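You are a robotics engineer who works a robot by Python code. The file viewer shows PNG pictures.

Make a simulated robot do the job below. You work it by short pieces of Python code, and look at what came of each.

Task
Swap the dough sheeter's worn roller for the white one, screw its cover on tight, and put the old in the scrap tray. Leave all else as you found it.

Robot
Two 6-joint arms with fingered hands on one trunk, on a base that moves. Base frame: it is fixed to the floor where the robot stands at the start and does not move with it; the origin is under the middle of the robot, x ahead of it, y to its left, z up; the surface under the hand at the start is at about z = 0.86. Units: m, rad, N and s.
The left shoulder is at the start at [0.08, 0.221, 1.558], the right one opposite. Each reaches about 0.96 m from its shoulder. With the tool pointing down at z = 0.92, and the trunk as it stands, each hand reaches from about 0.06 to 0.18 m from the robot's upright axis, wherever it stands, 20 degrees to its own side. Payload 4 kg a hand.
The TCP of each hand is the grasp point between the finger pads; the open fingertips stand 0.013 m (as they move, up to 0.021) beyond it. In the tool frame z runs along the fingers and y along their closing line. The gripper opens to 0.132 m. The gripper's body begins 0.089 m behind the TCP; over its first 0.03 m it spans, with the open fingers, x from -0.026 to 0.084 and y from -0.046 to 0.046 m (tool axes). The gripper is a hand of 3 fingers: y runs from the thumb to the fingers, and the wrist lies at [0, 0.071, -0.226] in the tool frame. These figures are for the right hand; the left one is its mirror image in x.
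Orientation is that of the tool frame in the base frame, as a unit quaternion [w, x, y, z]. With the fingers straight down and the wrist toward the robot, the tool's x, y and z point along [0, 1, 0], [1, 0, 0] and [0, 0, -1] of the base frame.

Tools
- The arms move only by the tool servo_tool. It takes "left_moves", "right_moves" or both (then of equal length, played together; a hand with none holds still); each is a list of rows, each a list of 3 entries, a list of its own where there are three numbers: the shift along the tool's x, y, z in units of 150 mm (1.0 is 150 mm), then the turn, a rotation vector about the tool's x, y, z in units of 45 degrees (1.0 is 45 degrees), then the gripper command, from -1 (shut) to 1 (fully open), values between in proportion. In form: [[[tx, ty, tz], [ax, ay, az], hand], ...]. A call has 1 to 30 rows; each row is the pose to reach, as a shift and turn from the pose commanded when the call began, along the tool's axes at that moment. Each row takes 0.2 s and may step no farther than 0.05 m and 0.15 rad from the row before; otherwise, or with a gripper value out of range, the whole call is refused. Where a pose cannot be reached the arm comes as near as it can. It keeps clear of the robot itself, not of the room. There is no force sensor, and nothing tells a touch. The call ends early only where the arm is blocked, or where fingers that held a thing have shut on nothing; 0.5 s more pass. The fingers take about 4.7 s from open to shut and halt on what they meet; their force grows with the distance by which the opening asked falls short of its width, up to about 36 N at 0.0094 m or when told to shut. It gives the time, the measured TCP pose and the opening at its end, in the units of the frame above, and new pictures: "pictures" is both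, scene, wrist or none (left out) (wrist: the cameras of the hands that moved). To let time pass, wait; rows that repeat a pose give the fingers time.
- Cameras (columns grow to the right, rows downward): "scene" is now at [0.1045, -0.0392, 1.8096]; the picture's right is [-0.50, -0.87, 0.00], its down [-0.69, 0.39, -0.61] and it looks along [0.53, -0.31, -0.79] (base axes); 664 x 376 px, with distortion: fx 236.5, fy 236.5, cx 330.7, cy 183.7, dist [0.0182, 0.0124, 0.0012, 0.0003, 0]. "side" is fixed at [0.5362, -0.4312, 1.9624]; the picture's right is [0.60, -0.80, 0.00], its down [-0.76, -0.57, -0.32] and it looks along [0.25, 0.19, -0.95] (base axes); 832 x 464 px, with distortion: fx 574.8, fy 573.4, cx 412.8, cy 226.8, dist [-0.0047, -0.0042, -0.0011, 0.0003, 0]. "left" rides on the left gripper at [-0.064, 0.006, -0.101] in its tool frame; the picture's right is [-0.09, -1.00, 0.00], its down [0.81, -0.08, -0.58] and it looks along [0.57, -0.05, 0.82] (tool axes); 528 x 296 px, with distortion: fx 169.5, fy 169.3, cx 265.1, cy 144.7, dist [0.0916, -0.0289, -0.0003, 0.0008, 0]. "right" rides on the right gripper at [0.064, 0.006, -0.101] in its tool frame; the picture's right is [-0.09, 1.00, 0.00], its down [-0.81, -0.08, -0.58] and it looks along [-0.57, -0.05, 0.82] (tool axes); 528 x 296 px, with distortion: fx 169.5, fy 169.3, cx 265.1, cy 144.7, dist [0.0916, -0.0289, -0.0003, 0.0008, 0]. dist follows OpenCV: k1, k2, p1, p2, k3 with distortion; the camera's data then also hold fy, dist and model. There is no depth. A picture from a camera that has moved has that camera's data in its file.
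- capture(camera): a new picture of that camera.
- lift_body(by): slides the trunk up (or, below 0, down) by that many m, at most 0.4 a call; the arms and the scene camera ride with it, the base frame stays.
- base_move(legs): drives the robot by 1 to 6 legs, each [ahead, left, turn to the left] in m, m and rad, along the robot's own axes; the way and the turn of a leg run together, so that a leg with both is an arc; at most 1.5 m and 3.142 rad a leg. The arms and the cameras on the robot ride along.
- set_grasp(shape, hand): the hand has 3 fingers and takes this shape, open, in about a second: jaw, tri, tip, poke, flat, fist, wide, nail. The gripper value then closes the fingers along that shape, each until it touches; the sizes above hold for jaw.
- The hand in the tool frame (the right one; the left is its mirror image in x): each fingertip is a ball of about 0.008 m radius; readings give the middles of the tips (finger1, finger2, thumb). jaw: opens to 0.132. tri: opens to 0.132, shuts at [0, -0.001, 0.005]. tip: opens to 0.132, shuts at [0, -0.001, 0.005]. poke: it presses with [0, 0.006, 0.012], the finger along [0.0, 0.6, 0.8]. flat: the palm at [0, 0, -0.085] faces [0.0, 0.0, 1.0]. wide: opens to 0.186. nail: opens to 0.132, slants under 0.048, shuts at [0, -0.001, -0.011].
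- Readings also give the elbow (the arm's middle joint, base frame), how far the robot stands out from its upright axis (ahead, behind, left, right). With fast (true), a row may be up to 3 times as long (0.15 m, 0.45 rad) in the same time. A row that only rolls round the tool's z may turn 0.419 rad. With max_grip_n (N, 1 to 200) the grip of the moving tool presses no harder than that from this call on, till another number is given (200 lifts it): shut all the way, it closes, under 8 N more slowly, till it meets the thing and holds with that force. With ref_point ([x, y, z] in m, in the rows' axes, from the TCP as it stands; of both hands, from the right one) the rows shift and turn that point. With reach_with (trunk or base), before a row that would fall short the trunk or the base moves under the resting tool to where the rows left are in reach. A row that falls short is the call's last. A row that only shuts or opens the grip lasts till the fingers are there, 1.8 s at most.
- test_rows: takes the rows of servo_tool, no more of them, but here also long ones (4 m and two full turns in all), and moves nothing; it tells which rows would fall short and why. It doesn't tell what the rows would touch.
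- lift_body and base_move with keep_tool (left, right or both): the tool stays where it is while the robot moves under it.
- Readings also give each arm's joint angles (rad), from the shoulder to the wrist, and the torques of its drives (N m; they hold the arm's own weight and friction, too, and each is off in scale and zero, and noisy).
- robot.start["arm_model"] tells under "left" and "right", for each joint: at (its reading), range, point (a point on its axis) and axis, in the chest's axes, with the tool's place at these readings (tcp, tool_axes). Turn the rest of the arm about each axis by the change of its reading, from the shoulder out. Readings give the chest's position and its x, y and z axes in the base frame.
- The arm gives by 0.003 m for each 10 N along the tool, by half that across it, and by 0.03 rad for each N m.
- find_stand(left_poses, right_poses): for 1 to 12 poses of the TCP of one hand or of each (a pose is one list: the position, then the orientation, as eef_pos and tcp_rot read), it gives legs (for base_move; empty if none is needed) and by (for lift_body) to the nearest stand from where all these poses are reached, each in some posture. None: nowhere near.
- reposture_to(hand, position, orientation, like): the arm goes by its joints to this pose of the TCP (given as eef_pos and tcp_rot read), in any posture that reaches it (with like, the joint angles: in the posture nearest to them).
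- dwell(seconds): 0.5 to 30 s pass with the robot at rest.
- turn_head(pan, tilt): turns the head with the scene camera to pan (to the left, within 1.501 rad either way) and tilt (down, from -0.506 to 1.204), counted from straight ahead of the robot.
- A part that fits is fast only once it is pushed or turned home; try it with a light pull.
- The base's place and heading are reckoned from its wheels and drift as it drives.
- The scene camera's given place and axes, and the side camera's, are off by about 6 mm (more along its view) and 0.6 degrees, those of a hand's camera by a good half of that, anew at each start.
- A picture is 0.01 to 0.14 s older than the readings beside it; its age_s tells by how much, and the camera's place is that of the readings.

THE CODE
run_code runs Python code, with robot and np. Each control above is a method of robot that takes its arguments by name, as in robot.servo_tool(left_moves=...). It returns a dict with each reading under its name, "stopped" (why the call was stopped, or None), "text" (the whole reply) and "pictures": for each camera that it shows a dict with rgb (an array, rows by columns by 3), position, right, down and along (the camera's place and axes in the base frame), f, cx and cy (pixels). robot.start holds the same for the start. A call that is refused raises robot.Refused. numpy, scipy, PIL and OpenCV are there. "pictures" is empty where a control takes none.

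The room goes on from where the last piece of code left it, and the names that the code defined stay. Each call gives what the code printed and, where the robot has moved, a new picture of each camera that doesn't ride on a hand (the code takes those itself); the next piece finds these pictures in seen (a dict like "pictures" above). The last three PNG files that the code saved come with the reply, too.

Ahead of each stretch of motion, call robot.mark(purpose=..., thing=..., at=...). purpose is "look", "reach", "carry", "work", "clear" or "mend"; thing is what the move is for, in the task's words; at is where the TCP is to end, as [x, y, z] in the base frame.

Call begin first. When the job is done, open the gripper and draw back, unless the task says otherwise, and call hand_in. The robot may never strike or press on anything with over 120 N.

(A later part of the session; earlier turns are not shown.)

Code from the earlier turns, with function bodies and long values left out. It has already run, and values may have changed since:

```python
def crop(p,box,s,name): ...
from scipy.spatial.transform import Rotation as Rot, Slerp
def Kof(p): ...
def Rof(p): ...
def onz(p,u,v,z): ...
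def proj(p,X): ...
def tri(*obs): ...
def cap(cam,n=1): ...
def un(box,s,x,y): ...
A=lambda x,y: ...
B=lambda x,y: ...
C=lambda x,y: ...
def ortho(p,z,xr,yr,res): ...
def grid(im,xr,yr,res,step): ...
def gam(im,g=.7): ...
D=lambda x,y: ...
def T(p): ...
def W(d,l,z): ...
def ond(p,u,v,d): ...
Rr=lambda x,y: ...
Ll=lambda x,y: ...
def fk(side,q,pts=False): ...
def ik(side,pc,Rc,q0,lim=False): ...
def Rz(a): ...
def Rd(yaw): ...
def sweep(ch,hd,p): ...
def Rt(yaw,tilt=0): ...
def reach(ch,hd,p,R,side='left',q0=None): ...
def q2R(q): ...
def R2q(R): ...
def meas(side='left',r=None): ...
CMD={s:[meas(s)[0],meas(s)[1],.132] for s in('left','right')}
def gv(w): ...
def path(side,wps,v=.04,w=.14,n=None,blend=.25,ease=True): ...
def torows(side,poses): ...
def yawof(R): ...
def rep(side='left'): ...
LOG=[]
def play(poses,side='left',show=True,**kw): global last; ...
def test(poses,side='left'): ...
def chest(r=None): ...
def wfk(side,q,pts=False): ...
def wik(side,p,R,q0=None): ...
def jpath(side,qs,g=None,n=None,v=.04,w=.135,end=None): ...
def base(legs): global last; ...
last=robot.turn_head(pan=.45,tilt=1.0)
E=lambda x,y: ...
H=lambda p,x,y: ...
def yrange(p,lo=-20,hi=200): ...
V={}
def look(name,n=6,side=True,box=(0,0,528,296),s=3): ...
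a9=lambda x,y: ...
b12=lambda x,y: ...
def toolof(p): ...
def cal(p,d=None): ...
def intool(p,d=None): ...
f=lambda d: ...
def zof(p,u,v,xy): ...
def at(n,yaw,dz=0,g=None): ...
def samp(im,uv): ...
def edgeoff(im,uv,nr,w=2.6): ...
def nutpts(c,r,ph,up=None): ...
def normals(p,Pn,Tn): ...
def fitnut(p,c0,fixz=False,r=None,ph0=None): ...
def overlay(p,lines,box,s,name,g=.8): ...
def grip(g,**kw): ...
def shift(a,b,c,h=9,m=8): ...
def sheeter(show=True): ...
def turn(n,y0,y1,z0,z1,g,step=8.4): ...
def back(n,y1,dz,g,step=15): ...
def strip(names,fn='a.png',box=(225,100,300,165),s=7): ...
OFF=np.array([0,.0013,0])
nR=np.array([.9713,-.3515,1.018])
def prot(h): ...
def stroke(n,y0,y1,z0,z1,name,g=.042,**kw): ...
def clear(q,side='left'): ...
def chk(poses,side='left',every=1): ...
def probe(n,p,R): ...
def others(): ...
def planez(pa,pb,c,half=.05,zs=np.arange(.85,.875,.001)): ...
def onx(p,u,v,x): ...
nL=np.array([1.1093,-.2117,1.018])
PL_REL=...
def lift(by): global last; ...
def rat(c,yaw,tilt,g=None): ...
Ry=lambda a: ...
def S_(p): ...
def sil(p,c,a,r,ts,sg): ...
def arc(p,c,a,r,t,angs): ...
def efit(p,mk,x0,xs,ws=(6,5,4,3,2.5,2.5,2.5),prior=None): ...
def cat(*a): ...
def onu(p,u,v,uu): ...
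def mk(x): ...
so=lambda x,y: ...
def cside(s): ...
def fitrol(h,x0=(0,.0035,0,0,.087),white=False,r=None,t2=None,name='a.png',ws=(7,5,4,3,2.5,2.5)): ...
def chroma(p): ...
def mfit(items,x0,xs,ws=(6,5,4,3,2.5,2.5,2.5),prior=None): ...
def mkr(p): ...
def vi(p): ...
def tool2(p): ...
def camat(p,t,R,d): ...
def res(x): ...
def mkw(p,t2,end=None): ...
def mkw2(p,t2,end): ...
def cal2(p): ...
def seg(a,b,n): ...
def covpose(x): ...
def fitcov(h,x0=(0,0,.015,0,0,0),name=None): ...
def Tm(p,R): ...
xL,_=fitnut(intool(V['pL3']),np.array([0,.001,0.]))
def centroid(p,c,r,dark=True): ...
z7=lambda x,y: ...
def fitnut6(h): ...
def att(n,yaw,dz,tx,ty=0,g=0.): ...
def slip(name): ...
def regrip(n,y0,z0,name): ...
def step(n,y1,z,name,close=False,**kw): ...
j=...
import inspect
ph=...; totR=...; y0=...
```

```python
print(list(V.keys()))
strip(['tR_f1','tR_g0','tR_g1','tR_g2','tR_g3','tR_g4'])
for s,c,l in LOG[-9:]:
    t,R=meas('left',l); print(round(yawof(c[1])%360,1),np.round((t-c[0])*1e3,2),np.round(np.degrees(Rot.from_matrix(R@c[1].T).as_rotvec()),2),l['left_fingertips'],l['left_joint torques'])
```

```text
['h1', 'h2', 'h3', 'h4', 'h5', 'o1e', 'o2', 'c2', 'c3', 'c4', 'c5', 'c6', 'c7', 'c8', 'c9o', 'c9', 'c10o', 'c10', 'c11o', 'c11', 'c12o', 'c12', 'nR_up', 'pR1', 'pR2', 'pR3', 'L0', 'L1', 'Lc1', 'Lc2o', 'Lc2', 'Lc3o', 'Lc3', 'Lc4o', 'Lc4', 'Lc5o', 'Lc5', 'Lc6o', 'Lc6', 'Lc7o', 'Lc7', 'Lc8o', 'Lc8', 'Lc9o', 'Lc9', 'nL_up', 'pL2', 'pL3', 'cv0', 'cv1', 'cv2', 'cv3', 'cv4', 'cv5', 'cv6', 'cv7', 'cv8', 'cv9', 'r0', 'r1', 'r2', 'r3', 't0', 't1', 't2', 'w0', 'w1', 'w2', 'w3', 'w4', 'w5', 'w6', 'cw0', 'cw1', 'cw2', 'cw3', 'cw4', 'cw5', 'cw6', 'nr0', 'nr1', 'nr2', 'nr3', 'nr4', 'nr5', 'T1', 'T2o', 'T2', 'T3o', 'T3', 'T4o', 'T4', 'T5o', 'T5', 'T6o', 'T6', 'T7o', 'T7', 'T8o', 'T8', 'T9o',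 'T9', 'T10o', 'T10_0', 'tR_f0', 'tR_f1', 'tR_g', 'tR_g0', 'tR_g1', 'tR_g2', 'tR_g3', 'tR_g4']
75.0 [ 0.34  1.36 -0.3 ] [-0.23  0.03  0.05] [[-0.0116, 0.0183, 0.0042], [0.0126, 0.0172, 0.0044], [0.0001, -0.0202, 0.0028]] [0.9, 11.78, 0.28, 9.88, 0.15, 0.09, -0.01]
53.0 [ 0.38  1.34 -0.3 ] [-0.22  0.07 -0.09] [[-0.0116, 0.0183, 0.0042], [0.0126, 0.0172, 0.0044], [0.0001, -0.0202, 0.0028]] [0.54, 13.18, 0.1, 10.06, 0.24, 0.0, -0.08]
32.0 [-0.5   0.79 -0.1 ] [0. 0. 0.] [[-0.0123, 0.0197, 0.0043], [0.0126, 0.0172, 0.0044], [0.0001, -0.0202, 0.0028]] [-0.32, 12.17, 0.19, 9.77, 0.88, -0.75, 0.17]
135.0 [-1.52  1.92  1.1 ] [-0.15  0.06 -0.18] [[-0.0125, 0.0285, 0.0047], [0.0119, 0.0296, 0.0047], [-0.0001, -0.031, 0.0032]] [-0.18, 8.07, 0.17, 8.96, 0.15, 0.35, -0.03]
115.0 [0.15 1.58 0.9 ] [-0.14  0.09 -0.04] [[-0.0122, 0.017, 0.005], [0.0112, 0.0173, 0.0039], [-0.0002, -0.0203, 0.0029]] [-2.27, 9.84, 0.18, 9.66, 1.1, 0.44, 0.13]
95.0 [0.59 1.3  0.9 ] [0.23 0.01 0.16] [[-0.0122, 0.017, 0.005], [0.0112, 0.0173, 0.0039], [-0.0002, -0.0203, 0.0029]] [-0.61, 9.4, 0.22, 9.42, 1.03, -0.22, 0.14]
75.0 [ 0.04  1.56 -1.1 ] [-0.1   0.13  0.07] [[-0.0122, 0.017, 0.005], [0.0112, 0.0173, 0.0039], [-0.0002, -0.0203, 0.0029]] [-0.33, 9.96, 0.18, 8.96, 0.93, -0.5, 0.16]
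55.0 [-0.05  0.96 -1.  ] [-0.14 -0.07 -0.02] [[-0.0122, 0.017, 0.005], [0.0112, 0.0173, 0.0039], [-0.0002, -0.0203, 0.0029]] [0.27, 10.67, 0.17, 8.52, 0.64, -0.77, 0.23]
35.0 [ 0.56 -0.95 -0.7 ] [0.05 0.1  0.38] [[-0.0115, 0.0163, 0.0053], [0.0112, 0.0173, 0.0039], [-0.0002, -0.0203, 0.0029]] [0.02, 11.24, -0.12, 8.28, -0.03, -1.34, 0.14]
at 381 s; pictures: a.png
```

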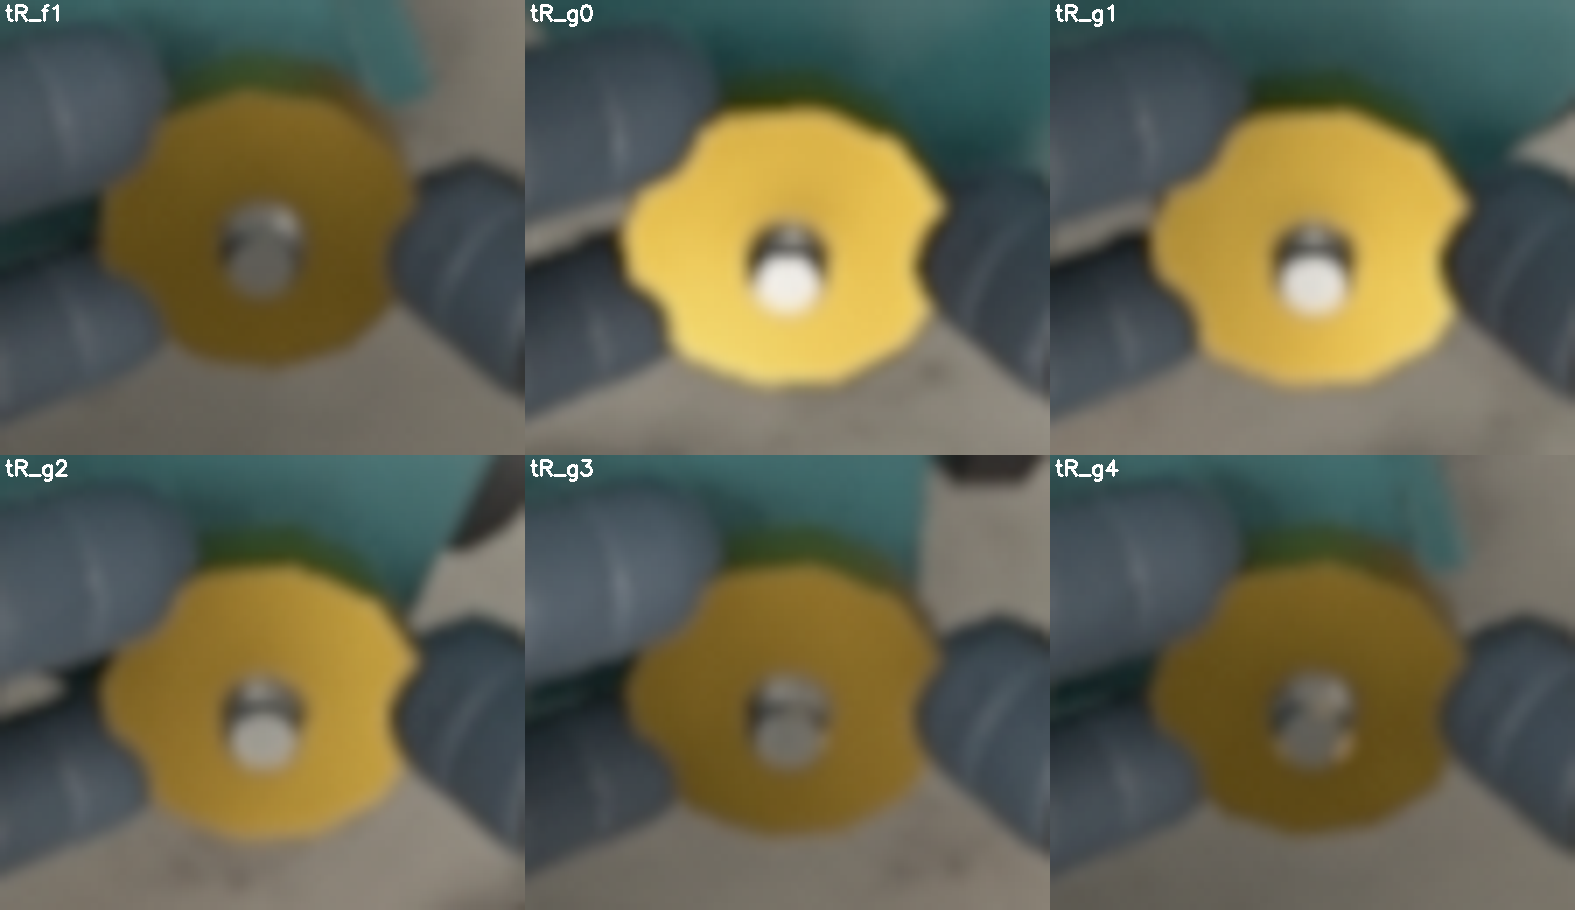

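```python
ph=regrip(nR,130,-.0005,'tR_h');y0=130
for i,y in enumerate((116,102,88,74,60,46)):
    p2,ye,br=step(nR,y,-.0005,'tR_h%d'%i,close=(i==0))
    sl=(p2-ph+22)%30-22
    totR+=y0-y+min(sl,0)
    print('slip',round(sl,1),'tot',totR,last['left_fingertips']); ph=p2;y0=y
    o=sheeter(False)
    moved=any(v[1]>=.95 and np.abs(v[0]).max()>1.5 for v in o.values())
    if sl<-5 or abs(ye)>1.2 or last['stopped'] or moved: break
print(sheeter())
```

```text
tR_h (array([1.4, 1.6, 0.9]), 4.82, 4.7)
tR_h0 yaw 116 lag 1.05 (array([1.8, 2.4, 0.6]), 4.74, 26.4) tq [0.45, 9.35, -0.07, 10.0, 0.11, -0.1, -0.3] w 0.0241 (array([0., 0.]), 1.0) (array([-0.2,  0.2]), 0.99) None
slip -8.3 tot 1159.8999999999999 [[-0.0124, 0.0194, 0.0055], [0.0119, 0.0193, 0.0062], [-0.0004, -0.0195, 0.0029]]
sheeter shift mm {'FR': (array([-0.2,  0.2]), 0.99), 'BR': (array([0., 0.]), 1.0), 'FL': (array([ 7.7, 21.4]), 0.66)}
{'FR': (array([-0.2,  0.2]), 0.99), 'BR': (array([0., 0.]), 1.0), 'FL': (array([ 7.7, 21.4]), 0.66)}
at 387 s; pictures: scene, side, h.png
```

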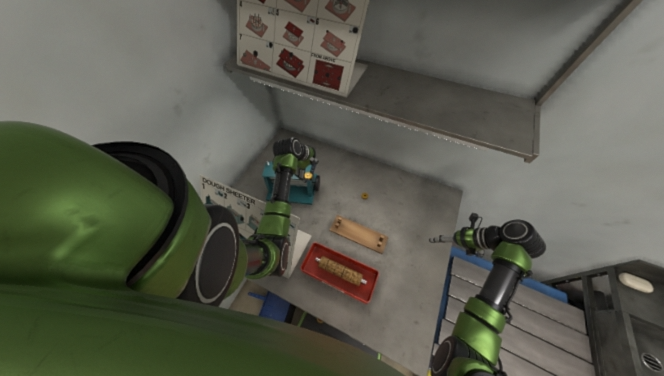

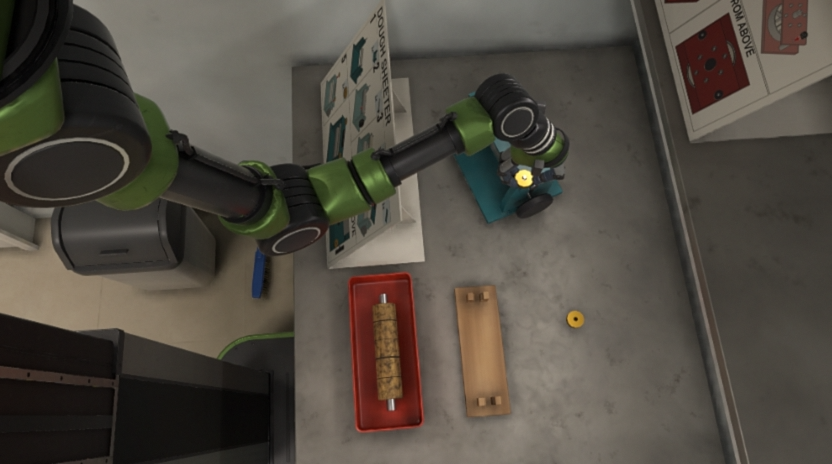

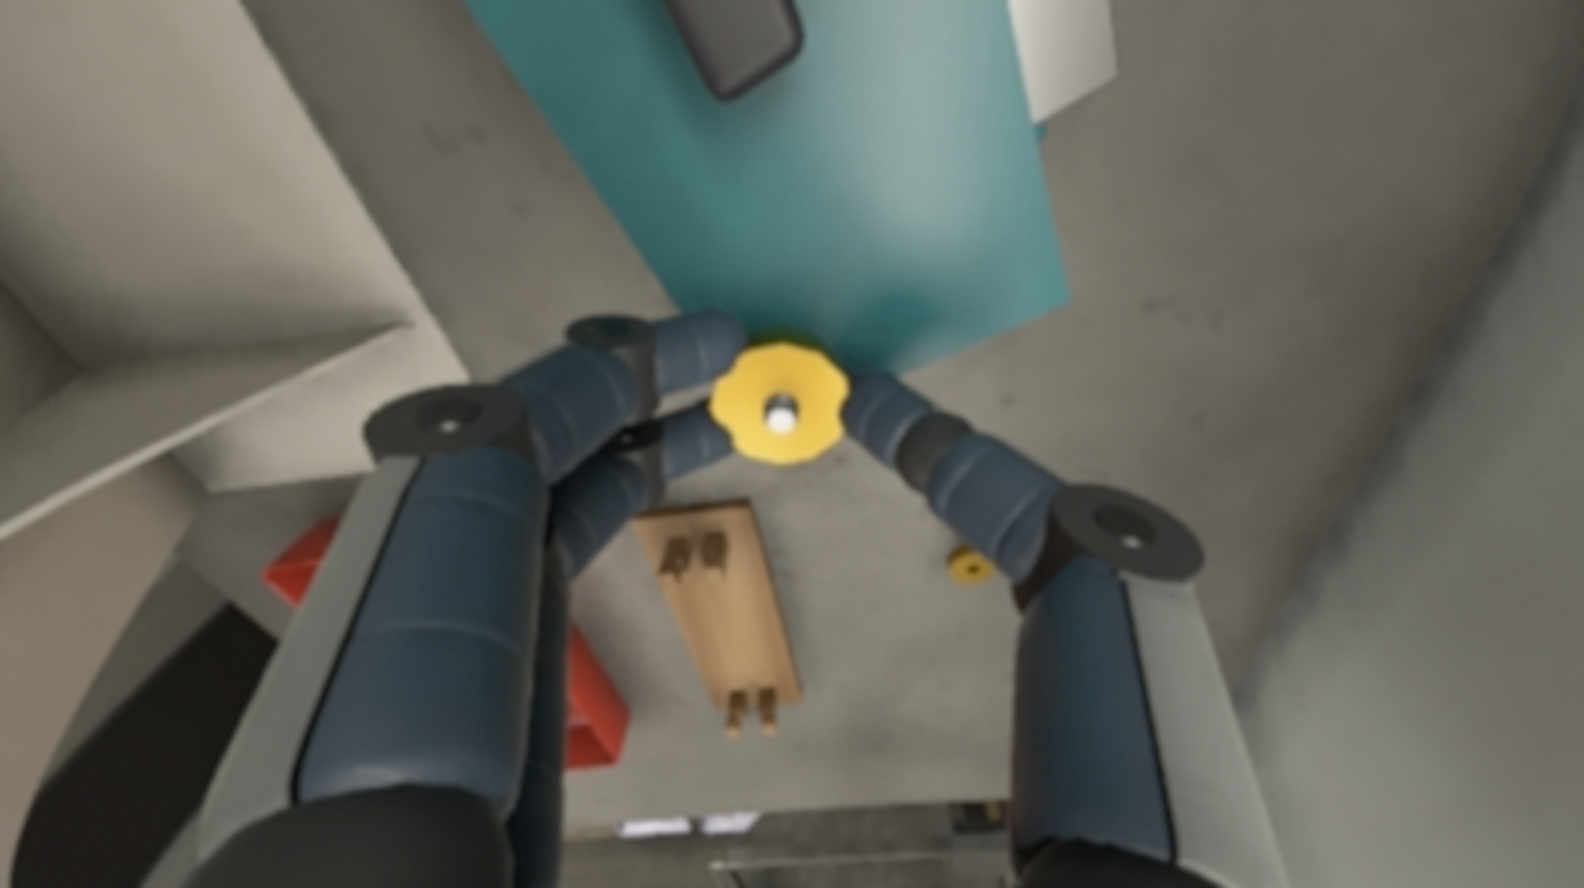

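```python
p2,ye,br=step(nR,104,-.0005,'tR_h1')
sl=(p2-ph+22)%30-22
print('slip',round(sl,1),'world phase',(104+ye-p2)%30,last['left_fingertips']); ph=p2;y0=104
print(sheeter())
tL=PL_REL[0]+PL_REL[1]@np.r_[xL[0]-.001,xL[1],0]; tL[2]=.8745
print(tL,T(tL))
h=V['tR_h1']
print(fitnut(h,np.r_[tL[:2],.876],fixz=True))
s=cap('side',4);print(fitnut(s,np.r_[tL[:2],.876],fixz=True), onz(s,575.5,319,.876))
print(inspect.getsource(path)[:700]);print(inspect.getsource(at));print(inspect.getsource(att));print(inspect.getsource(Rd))
for k in ['nr0','nr1','nr2','nr3','nr4','nr5','T1','nL_up','nR_up','pL2','pL3']:
    print(k,np.round(V[k]['cmd'][0],4),round(yawof(V[k]['cmd'][1])%360,1),np.round((meas('left',V[k]['rd'])[0]-V[k]['cmd'][0])*1e3,1),V[k]['rd']['chest position'],V[k]['rd']['robot x, y, heading'])
```

```text
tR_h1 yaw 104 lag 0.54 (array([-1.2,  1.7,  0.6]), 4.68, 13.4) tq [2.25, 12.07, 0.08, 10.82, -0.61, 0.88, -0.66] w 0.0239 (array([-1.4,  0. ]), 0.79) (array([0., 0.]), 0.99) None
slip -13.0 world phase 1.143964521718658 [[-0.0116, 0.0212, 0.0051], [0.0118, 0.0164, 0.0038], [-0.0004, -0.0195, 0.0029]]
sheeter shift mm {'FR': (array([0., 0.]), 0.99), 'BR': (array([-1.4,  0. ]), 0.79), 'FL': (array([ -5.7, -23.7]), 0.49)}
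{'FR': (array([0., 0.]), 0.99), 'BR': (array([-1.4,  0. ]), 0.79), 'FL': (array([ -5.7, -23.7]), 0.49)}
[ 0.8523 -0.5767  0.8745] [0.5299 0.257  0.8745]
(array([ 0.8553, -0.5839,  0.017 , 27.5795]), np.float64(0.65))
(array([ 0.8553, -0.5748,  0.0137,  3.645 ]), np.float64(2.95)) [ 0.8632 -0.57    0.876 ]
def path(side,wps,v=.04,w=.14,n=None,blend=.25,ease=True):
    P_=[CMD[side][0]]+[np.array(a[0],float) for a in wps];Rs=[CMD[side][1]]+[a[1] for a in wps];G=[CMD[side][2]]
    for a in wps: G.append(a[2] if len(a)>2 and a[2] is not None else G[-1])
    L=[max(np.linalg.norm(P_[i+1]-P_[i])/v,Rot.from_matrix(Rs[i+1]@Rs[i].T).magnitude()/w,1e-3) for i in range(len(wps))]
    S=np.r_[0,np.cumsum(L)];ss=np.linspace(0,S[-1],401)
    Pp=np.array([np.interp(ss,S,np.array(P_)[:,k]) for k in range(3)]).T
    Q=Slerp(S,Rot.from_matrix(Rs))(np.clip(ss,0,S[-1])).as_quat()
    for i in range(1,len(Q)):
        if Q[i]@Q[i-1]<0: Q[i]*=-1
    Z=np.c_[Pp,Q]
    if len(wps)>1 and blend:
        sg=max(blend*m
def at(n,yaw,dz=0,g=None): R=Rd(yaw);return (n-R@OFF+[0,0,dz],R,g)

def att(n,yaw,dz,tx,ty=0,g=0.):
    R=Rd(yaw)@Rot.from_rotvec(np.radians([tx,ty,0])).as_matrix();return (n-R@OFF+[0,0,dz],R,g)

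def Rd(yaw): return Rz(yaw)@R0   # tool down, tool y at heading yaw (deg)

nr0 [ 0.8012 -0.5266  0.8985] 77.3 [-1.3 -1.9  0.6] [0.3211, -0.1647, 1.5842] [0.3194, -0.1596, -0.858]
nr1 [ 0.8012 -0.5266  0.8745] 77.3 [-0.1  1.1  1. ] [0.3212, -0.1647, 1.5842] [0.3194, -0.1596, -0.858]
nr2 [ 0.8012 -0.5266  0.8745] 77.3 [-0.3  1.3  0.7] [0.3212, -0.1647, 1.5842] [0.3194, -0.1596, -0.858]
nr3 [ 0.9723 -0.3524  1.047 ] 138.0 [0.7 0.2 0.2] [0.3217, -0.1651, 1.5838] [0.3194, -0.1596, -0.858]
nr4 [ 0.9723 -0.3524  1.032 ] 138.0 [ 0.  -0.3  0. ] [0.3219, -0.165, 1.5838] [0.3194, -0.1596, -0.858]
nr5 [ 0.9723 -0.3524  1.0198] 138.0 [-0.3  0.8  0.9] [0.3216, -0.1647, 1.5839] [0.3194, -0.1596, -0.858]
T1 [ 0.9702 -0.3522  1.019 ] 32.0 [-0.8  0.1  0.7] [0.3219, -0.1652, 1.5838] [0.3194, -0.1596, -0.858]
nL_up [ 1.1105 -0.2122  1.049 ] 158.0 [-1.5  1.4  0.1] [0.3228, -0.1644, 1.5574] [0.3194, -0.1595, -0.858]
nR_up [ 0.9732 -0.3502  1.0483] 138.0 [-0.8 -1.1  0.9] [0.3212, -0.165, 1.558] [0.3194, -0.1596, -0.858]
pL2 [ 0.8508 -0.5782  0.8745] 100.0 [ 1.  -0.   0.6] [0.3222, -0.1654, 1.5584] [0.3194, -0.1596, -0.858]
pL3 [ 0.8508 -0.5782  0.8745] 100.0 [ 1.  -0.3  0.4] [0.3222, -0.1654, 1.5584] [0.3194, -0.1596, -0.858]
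at 388 s; pictures: scene, side, h.png
```

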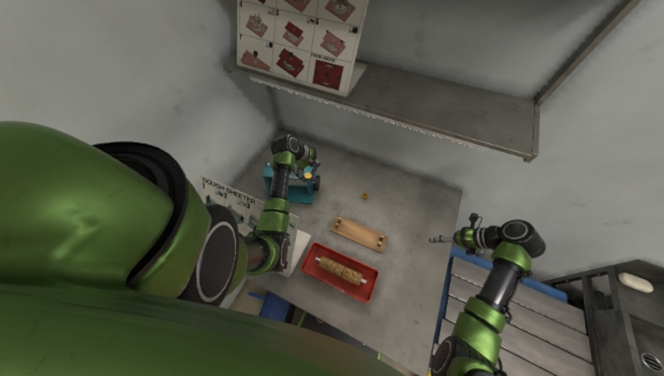

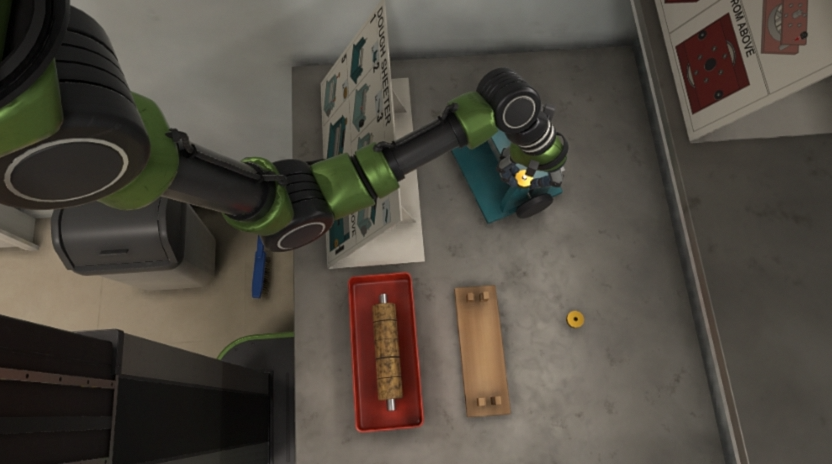

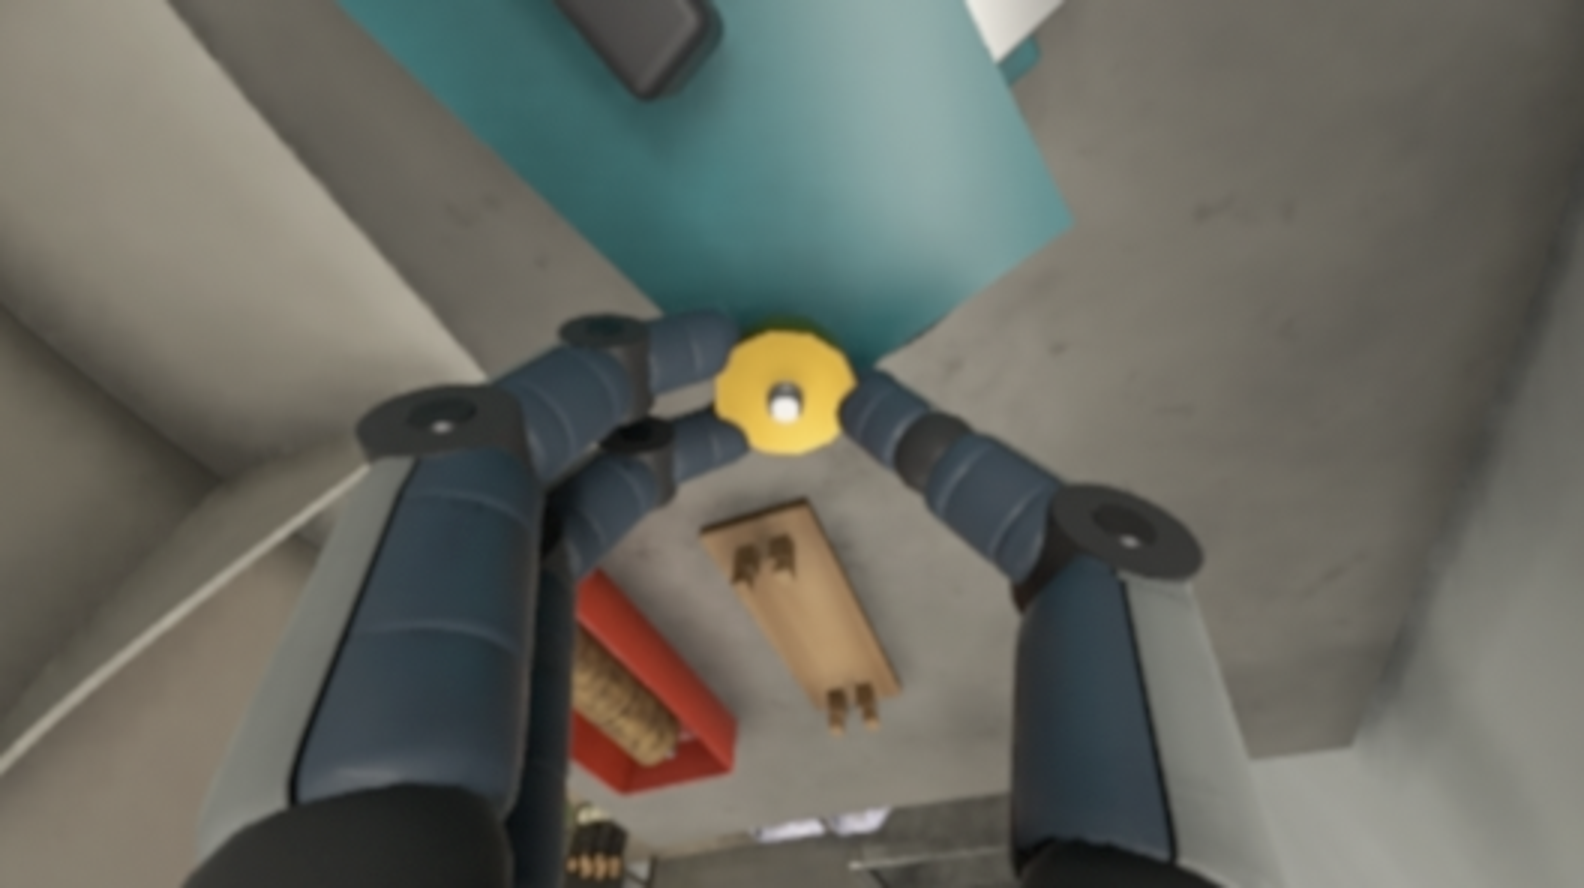

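```python
print(OFF,T(nR),T(nL))
ps=path('left',[at(nR,104,.036,.045),(W(.49,.34,1.05),Rd(98),.045),(tL+[0,0,.05],Rd(91.6),.045)],v=.04)
chk(ps,every=2);r=test([(CMD['left'][0],CMD['left'][1],.045)]+ps)
print(len(ps))
```

```text
[0.     0.0013 0.    ] [0.4398 0.4953 1.018 ] [0.4264 0.6913 1.018 ]
0 tcp [0.441 0.495 1.037] q [ 0.39  0.24  1.54  0.53 -1.32  2.26] mg 0.69 clr [0.044 0.093 0.285] 
2 tcp [0.46  0.436 1.052] q [ 0.27  0.24  1.58  0.48 -1.32  2.36] mg 0.64 clr [0.047 0.072 0.34 ] 
4 tcp [0.483 0.361 1.051] q [ 0.11  0.28  1.53  0.43 -1.25  2.45] mg 0.55 clr [0.047 0.052 0.411] 
6 tcp [0.505 0.31  1.004] q [ 0.01  0.33  1.31  0.44 -1.09  2.42] mg 0.58 clr [0.045 0.063 0.444] 
8 tcp [0.525 0.268 0.94 ] q [-0.07  0.44  0.96  0.5  -0.86  2.31] mg 0.69 clr [0.054 0.107 0.459] 
9 tcp [0.53  0.257 0.925] q [-0.08  0.49  0.83  0.54 -0.79  2.26] mg 0.74 clr [0.061 0.118 0.463] 
min clear card,shelf,wall [0.044 0.05  0.285]
every row is in reach
left fingertips at the last pose, as now bent (base frame): [[0.863, -0.556, 0.921], [0.839, -0.56, 0.922], [0.852, -0.595, 0.923]]
10
at 388 s; pictures: scene, side
```

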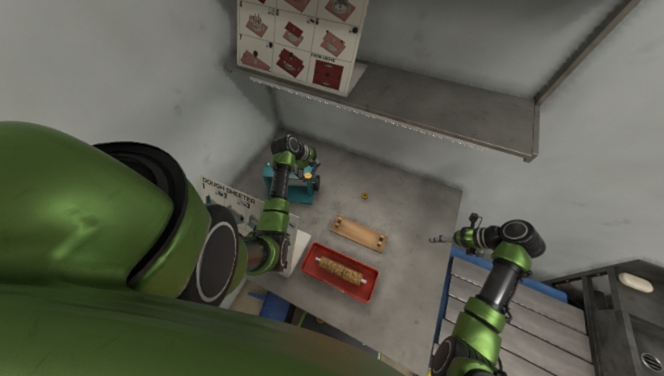

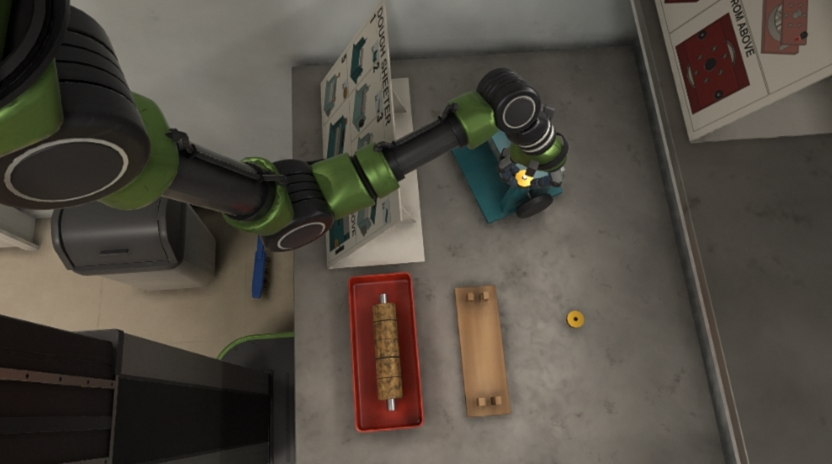

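```python
robot.mark(purpose='clear',thing='right cover nut',at=[float(x) for x in nR])
grip(.045)
robot.mark(purpose='reach',thing='left cover nut',at=[float(x) for x in tL])
ps=[at(nR,104,.009,.045),at(nR,104,.024,.045)]+ps[1:]
print([np.round(T(p[0]),3) for p in ps[:4]])
play(ps)
lift(-.026)
h=look('nl0')
print(last['chest position'])
x,c=fitnut(intool(h),np.array([0,0,.024]));print(x,c)
x2,c=fitnut(intool(V['nr0']),np.array([0,0,.024]));print(x2,c)
for k in ['nr1','nr2','nr3','nL_up','pL2','pL3']: print(k,fitnut(intool(V[k]),np.array([0,0,0.])))
```

```text
left t 388.8 stop None p [ 0.9714 -0.3522  1.0191] yaw 104.0 err mm [-0.2  0.6  1.6] deg [-0.13  0.1   0.02] w 0.0442 
   q [0.398, 0.218, 0.0, 1.517, 0.539, -1.281, 2.239] tq [-0.27, 8.67, 0.08, 9.34, 0.38, 0.13, 0.01] chest [0.3217, -0.1635, 1.5836]
[array([0.441, 0.495, 1.027]), array([0.441, 0.495, 1.042]), array([0.448, 0.473, 1.053]), array([0.46 , 0.436, 1.052])]
left t 392.3 stop None p [ 0.8523 -0.5753  0.9255] yaw 91.5 err mm [0.  1.4 1. ] deg [ 0.35 -0.11 -0.11] w 0.0443 
   q [-0.087, 0.463, 0.0, 0.883, 0.522, -0.812, 2.276] tq [0.02, 12.18, 0.15, 8.28, 0.34, 0.24, -0.01] chest [0.3206, -0.165, 1.5841]
trunk 0.003 0.029
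left t 393.5 stop None p [ 0.8525 -0.5748  0.8996] yaw 91.5 err mm [0.2 1.9 1.1] deg [ 0.35 -0.11 -0.11] w 0.0443 
   q [-0.086, 0.464, 0.0, 0.883, 0.524, -0.812, 2.276] tq [-0.31, 12.2, -0.14, 8.39, 0.33, 0.26, -0.04] chest [0.3209, -0.1654, 1.5576]
right t 393.5 stop None p [ 0.4774 -0.71    1.0014] yaw 231.2 err mm [-1.2  0.7 -0.9] deg [-0.11  0.04 -0.01] w 0.1322 
   q [0.215, 0.098, 0.0, 1.693, 0.707, -1.85, 1.3] tq [0.03, 10.15, -0.64, 6.6, 0.44, 0.12, -0.09] chest [0.3209, -0.1654, 1.5576]
[0.3209, -0.1654, 1.5576]
[ 0.0013 -0.0017  0.0245 29.3011] 0.18
[0.0011 0.0019 0.0265 0.0529] 0.17
nr1 (array([ 0.0012,  0.0006,  0.0005, 29.055 ]), np.float64(0.07))
nr2 (array([ 0.0015,  0.0023,  0.0003, 27.5004]), np.float64(2.16))
nr3 (array([ 0.0017,  0.0022,  0.0005, 27.1686]), np.float64(2.4))
nL_up (array([-0.0004,  0.0018, -0.0009,  7.2248]), np.float64(3.67))
pL2 (array([-0.001 ,  0.0011, -0.0017,  7.3649]), np.float64(2.36))
pL3 (array([-0.0007,  0.0012,  0.0006,  8.3699]), np.float64(0.2))
at 393 s; pictures: scene, side, h.png
```

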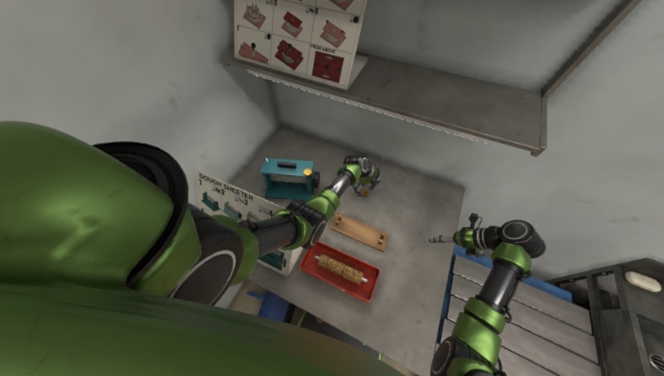

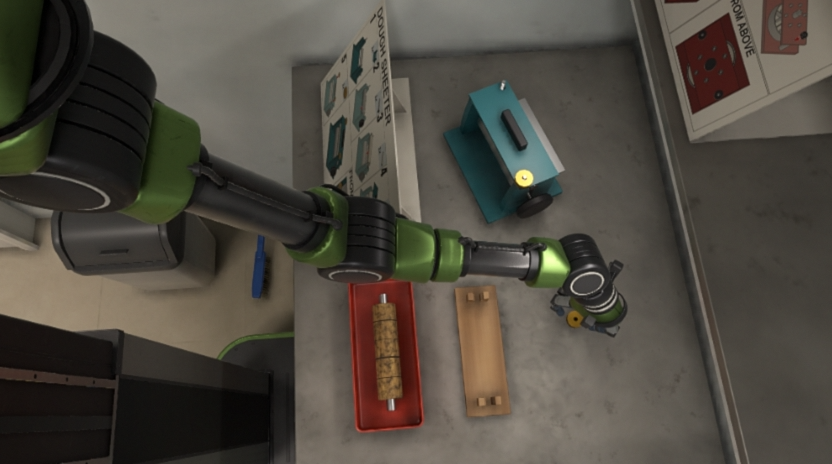

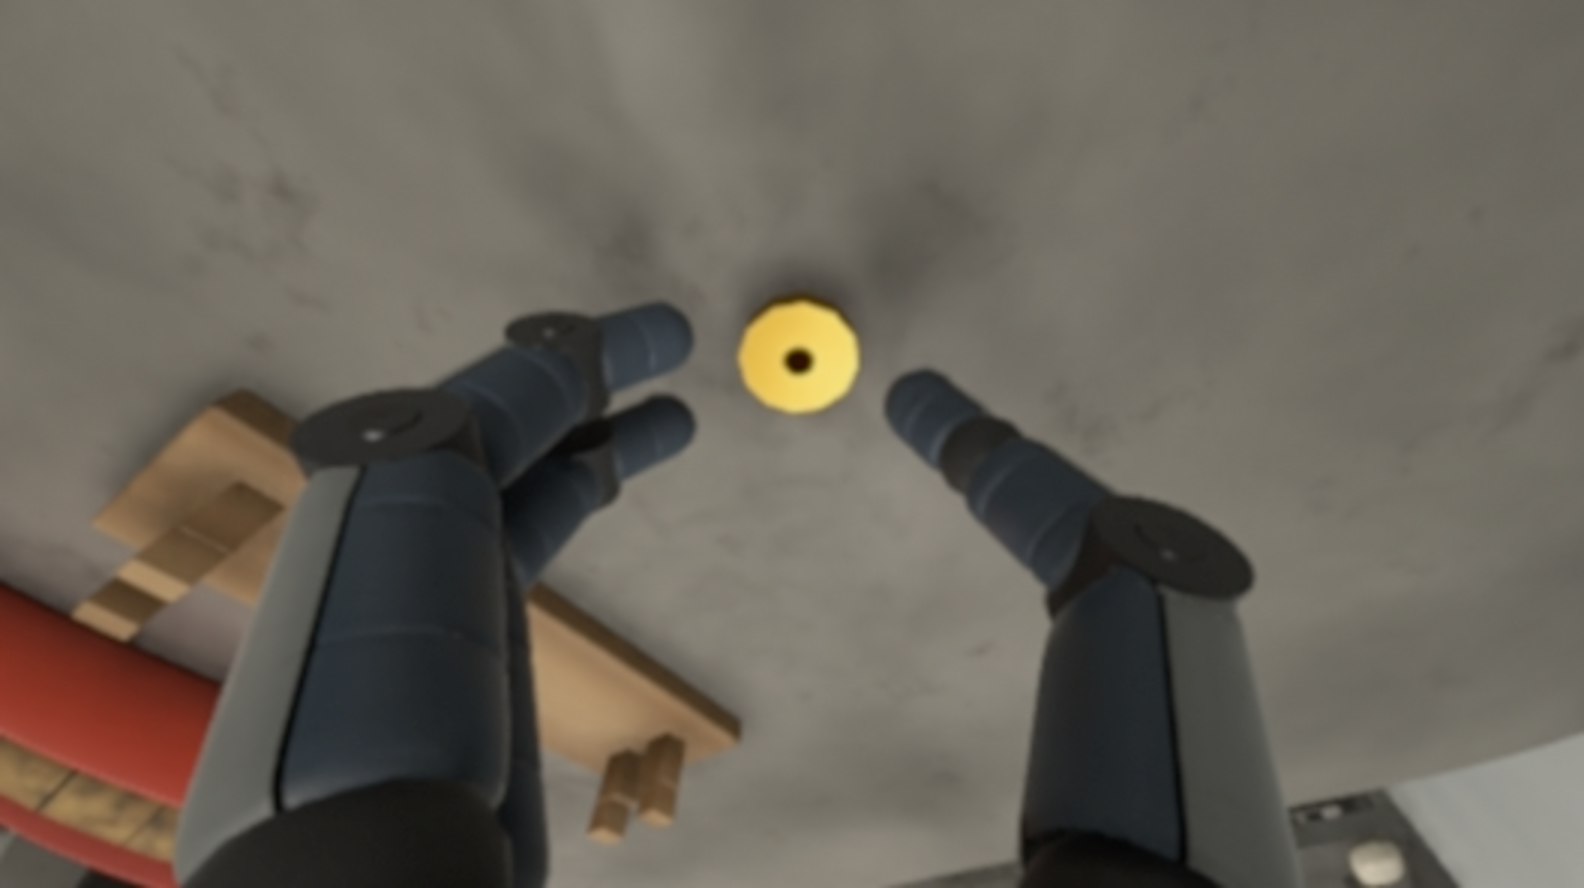

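```python
R=Rd(91.6);t=tL+R@np.array([.0004,-.0016,0])
play([(t+[0,0,z],R,.045) for z in (.018,.009,.003,0)])
h=look('nl1');x,c=fitnut(intool(h),np.array([0,0,0.]));print(x,c)
if abs(x[0]-.001)<.0015 and abs(x[1]-.001)<.002 and abs(x[2])<.002:
    grip(0.,max_grip_n=16)
    h=look('nl2');print(fitnut(intool(h),np.array([0,0,0.])),fitnut6(h),last['left_fingertips'])
ps=path('left',[(t+[0,0,.03],R,0.),(W(.49,.32,1.055),Rd(112),0.),(W(.435,.65,1.062),Rd(150),0.),at(nL,158,.029,0.)],v=.04)
chk(ps,every=2);r=test(ps)
```

```text
left t 394.7 stop None p [ 0.8509 -0.5769  0.8755] yaw 91.5 err mm [-1.   1.4  1. ] deg [ 0.35 -0.11 -0.11] w 0.0443 
   q [-0.089, 0.515, 0.0, 0.723, 0.581, -0.717, 2.197] tq [-0.61, 11.79, 0.09, 8.55, 0.25, 0.15, 0.02] chest [0.3213, -0.1658, 1.5576]
[ 0.0009  0.0011  0.0003 29.4885] 0.14
left t 396.5 stop None p [ 0.8511 -0.5767  0.8751] yaw 91.5 err mm [-0.8  1.6  0.6] deg [ 0.35 -0.11 -0.11] w 0.023 
   q [-0.089, 0.515, 0.0, 0.721, 0.581, -0.717, 2.196] tq [-0.3, 12.32, 0.08, 8.68, 0.25, 0.16, 0.0] chest [0.3213, -0.1659, 1.5576]
(array([ 0.0013,  0.0041, -0.0007, 27.3442]), np.float64(2.03)) (array([ 0.0011,  0.0042, -0.0011, 27.6638,  1.8128,  0.3499]), 0.05) [[-0.0123, 0.0212, 0.0047], [0.012, 0.0209, 0.0042], [0.0001, -0.0164, 0.0029]]
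0 tcp [0.531 0.256 0.894] q [-0.09  0.5   0.8   0.55 -0.77  2.25] mg 0.75 clr [0.045 0.145 0.464] 
2 tcp [0.515 0.281 0.964] q [-0.06  0.36  1.24  0.37 -0.99  2.54] mg 0.46 clr [0.035 0.096 0.455] 
4 tcp [0.496 0.31  1.033] q [-0.02  0.29  1.53  0.25 -1.17  2.76] mg 0.24 clr [0.039 0.059 0.448] 
6 tcp [0.481 0.371 1.056] q [ 0.09  0.26  1.65  0.21 -1.24  2.83] mg 0.17 clr [0.033 0.062 0.414] 
8 tcp [0.469 0.447 1.058] q [ 0.23  0.25  1.67  0.21 -1.25  2.84] mg 0.16 clr [0.032 0.072 0.337] 
10 tcp [0.456 0.523 1.059] q [ 0.37  0.26  1.65  0.2  -1.24  2.85] mg 0.15 clr [0.036 0.08  0.262] 
12 tcp [0.443 0.599 1.061] q [ 0.51  0.31  1.59  0.19 -1.22  2.86] mg 0.14 clr [0.04  0.088 0.189] 
14 tcp [0.431 0.674 1.053] q [ 0.62  0.38  1.47  0.15 -1.16  2.92] mg 0.08 clr [0.043 0.095 0.119] 
15 tcp [0.428 0.692 1.047] q [ 0.64  0.39  1.42  0.12 -1.13  2.96] mg 0.05 clr [0.043 0.098 0.103] 
min clear card,shelf,wall [0.031 0.057 0.103]
every row is in reach
left fingertips at the last pose, as now bent (base frame): [[1.096, -0.192, 1.042], [1.087, -0.214, 1.042], [1.127, -0.217, 1.044]]
at 396 s; pictures: scene, side, h.png
```

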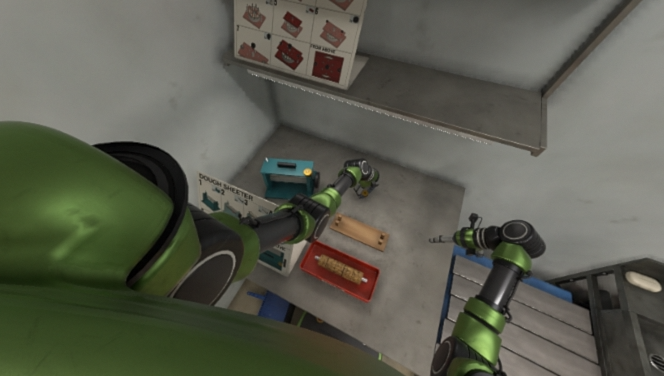

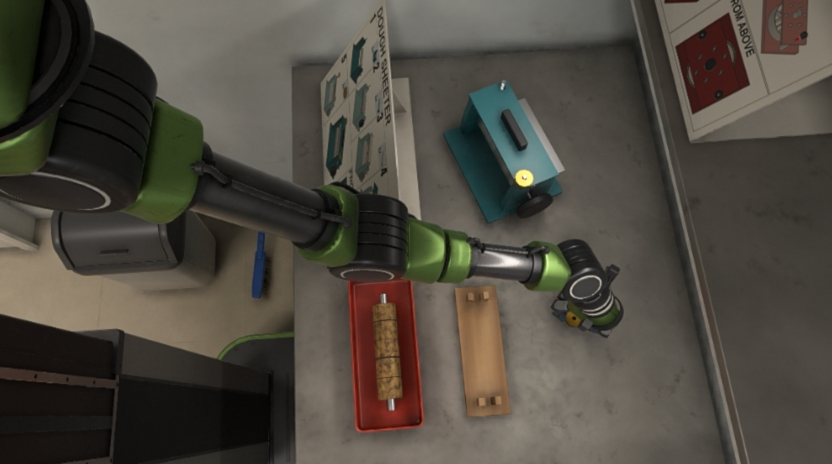

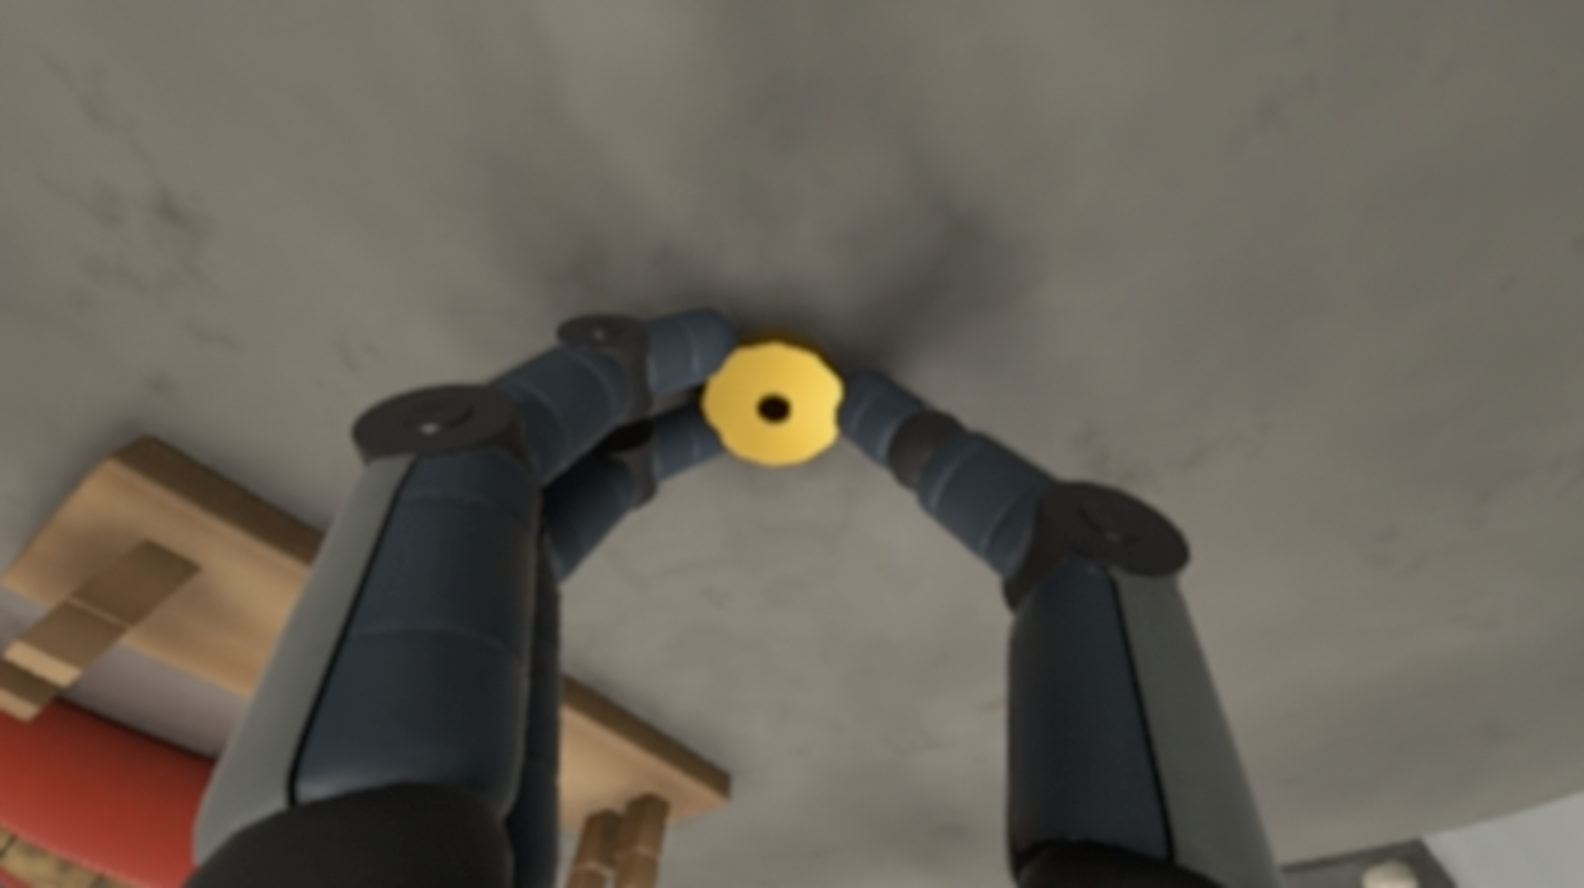

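```python
OL=np.array([.001,.0035,0])
def ato(n,yaw,dz,tx=0,ty=0,g=0.,o=None):
    o=OL if o is None else o
    R=Rd(yaw)@Rot.from_rotvec(np.radians([tx,ty,0])).as_matrix();return (n-R@o+[0,0,dz],R,g)
robot.mark(purpose='carry',thing='left cover nut',at=[float(x) for x in nL])
ps=path('left',[(t+[0,0,.03],R,0.),(W(.49,.32,1.055),Rd(112),0.),(W(.435,.65,1.062),Rd(150),0.),ato(nL,157,.029)],v=.04)
play(ps)
h=look('nl3');print(fitnut(intool(h),np.array([0,0.003,0.])),fitnut6(h),last['left_fingertips'])
strip(['nL_up','nl3','nr3'],box=(215,85,305,165),s=6)
for k in ['nr2','nr3','nr4','nr5','nL_up','T1']: print(k,fitnut6(V[k]))
```

```text
left t 400.6 stop None p [ 1.1146 -0.2103  1.0473] yaw 156.7 err mm [1.7 1.8 0.3] deg [ 0.06 -0.1  -0.26] w 0.0229 
   q [0.654, 0.391, 0.0, 1.431, 0.145, -1.133, 2.923] tq [-0.39, 11.23, 0.19, 9.67, 0.03, 0.33, 0.01] chest [0.3214, -0.165, 1.5585]
(array([ 0.0013,  0.0039, -0.0008, 26.5875]), np.float64(2.5)) (array([ 0.0015,  0.004 , -0.0003, 27.3544,  3.0943,  1.7173]), 0.14) [[-0.0123, 0.0212, 0.0047], [0.012, 0.0209, 0.0042], [0.0001, -0.0164, 0.0029]]
nr2 (array([ 0.001 ,  0.0023, -0.0006, 27.624 ,  1.301 , -0.4556]), 0.04)
nr3 (array([ 0.0017,  0.0023,  0.0007, 27.8737,  1.7656,  0.9808]), 0.08)
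nr4 (array([ 0.0016,  0.0022,  0.0005, 27.6984,  1.8656,  0.6089]), 0.08)
nr5 (array([ 0.0013,  0.0022,  0.    , 27.1486,  1.2523,  1.0554]), 0.07)
nL_up (array([0.0002, 0.002 , 0.0002, 6.3835, 2.5577, 2.8732]), 0.17)
T1 (array([ 0.001 ,  0.0013, -0.0005, 26.5714, -1.4814, -1.1653]), 0.1)
at 401 s; pictures: scene, side, h.png, a.png
```

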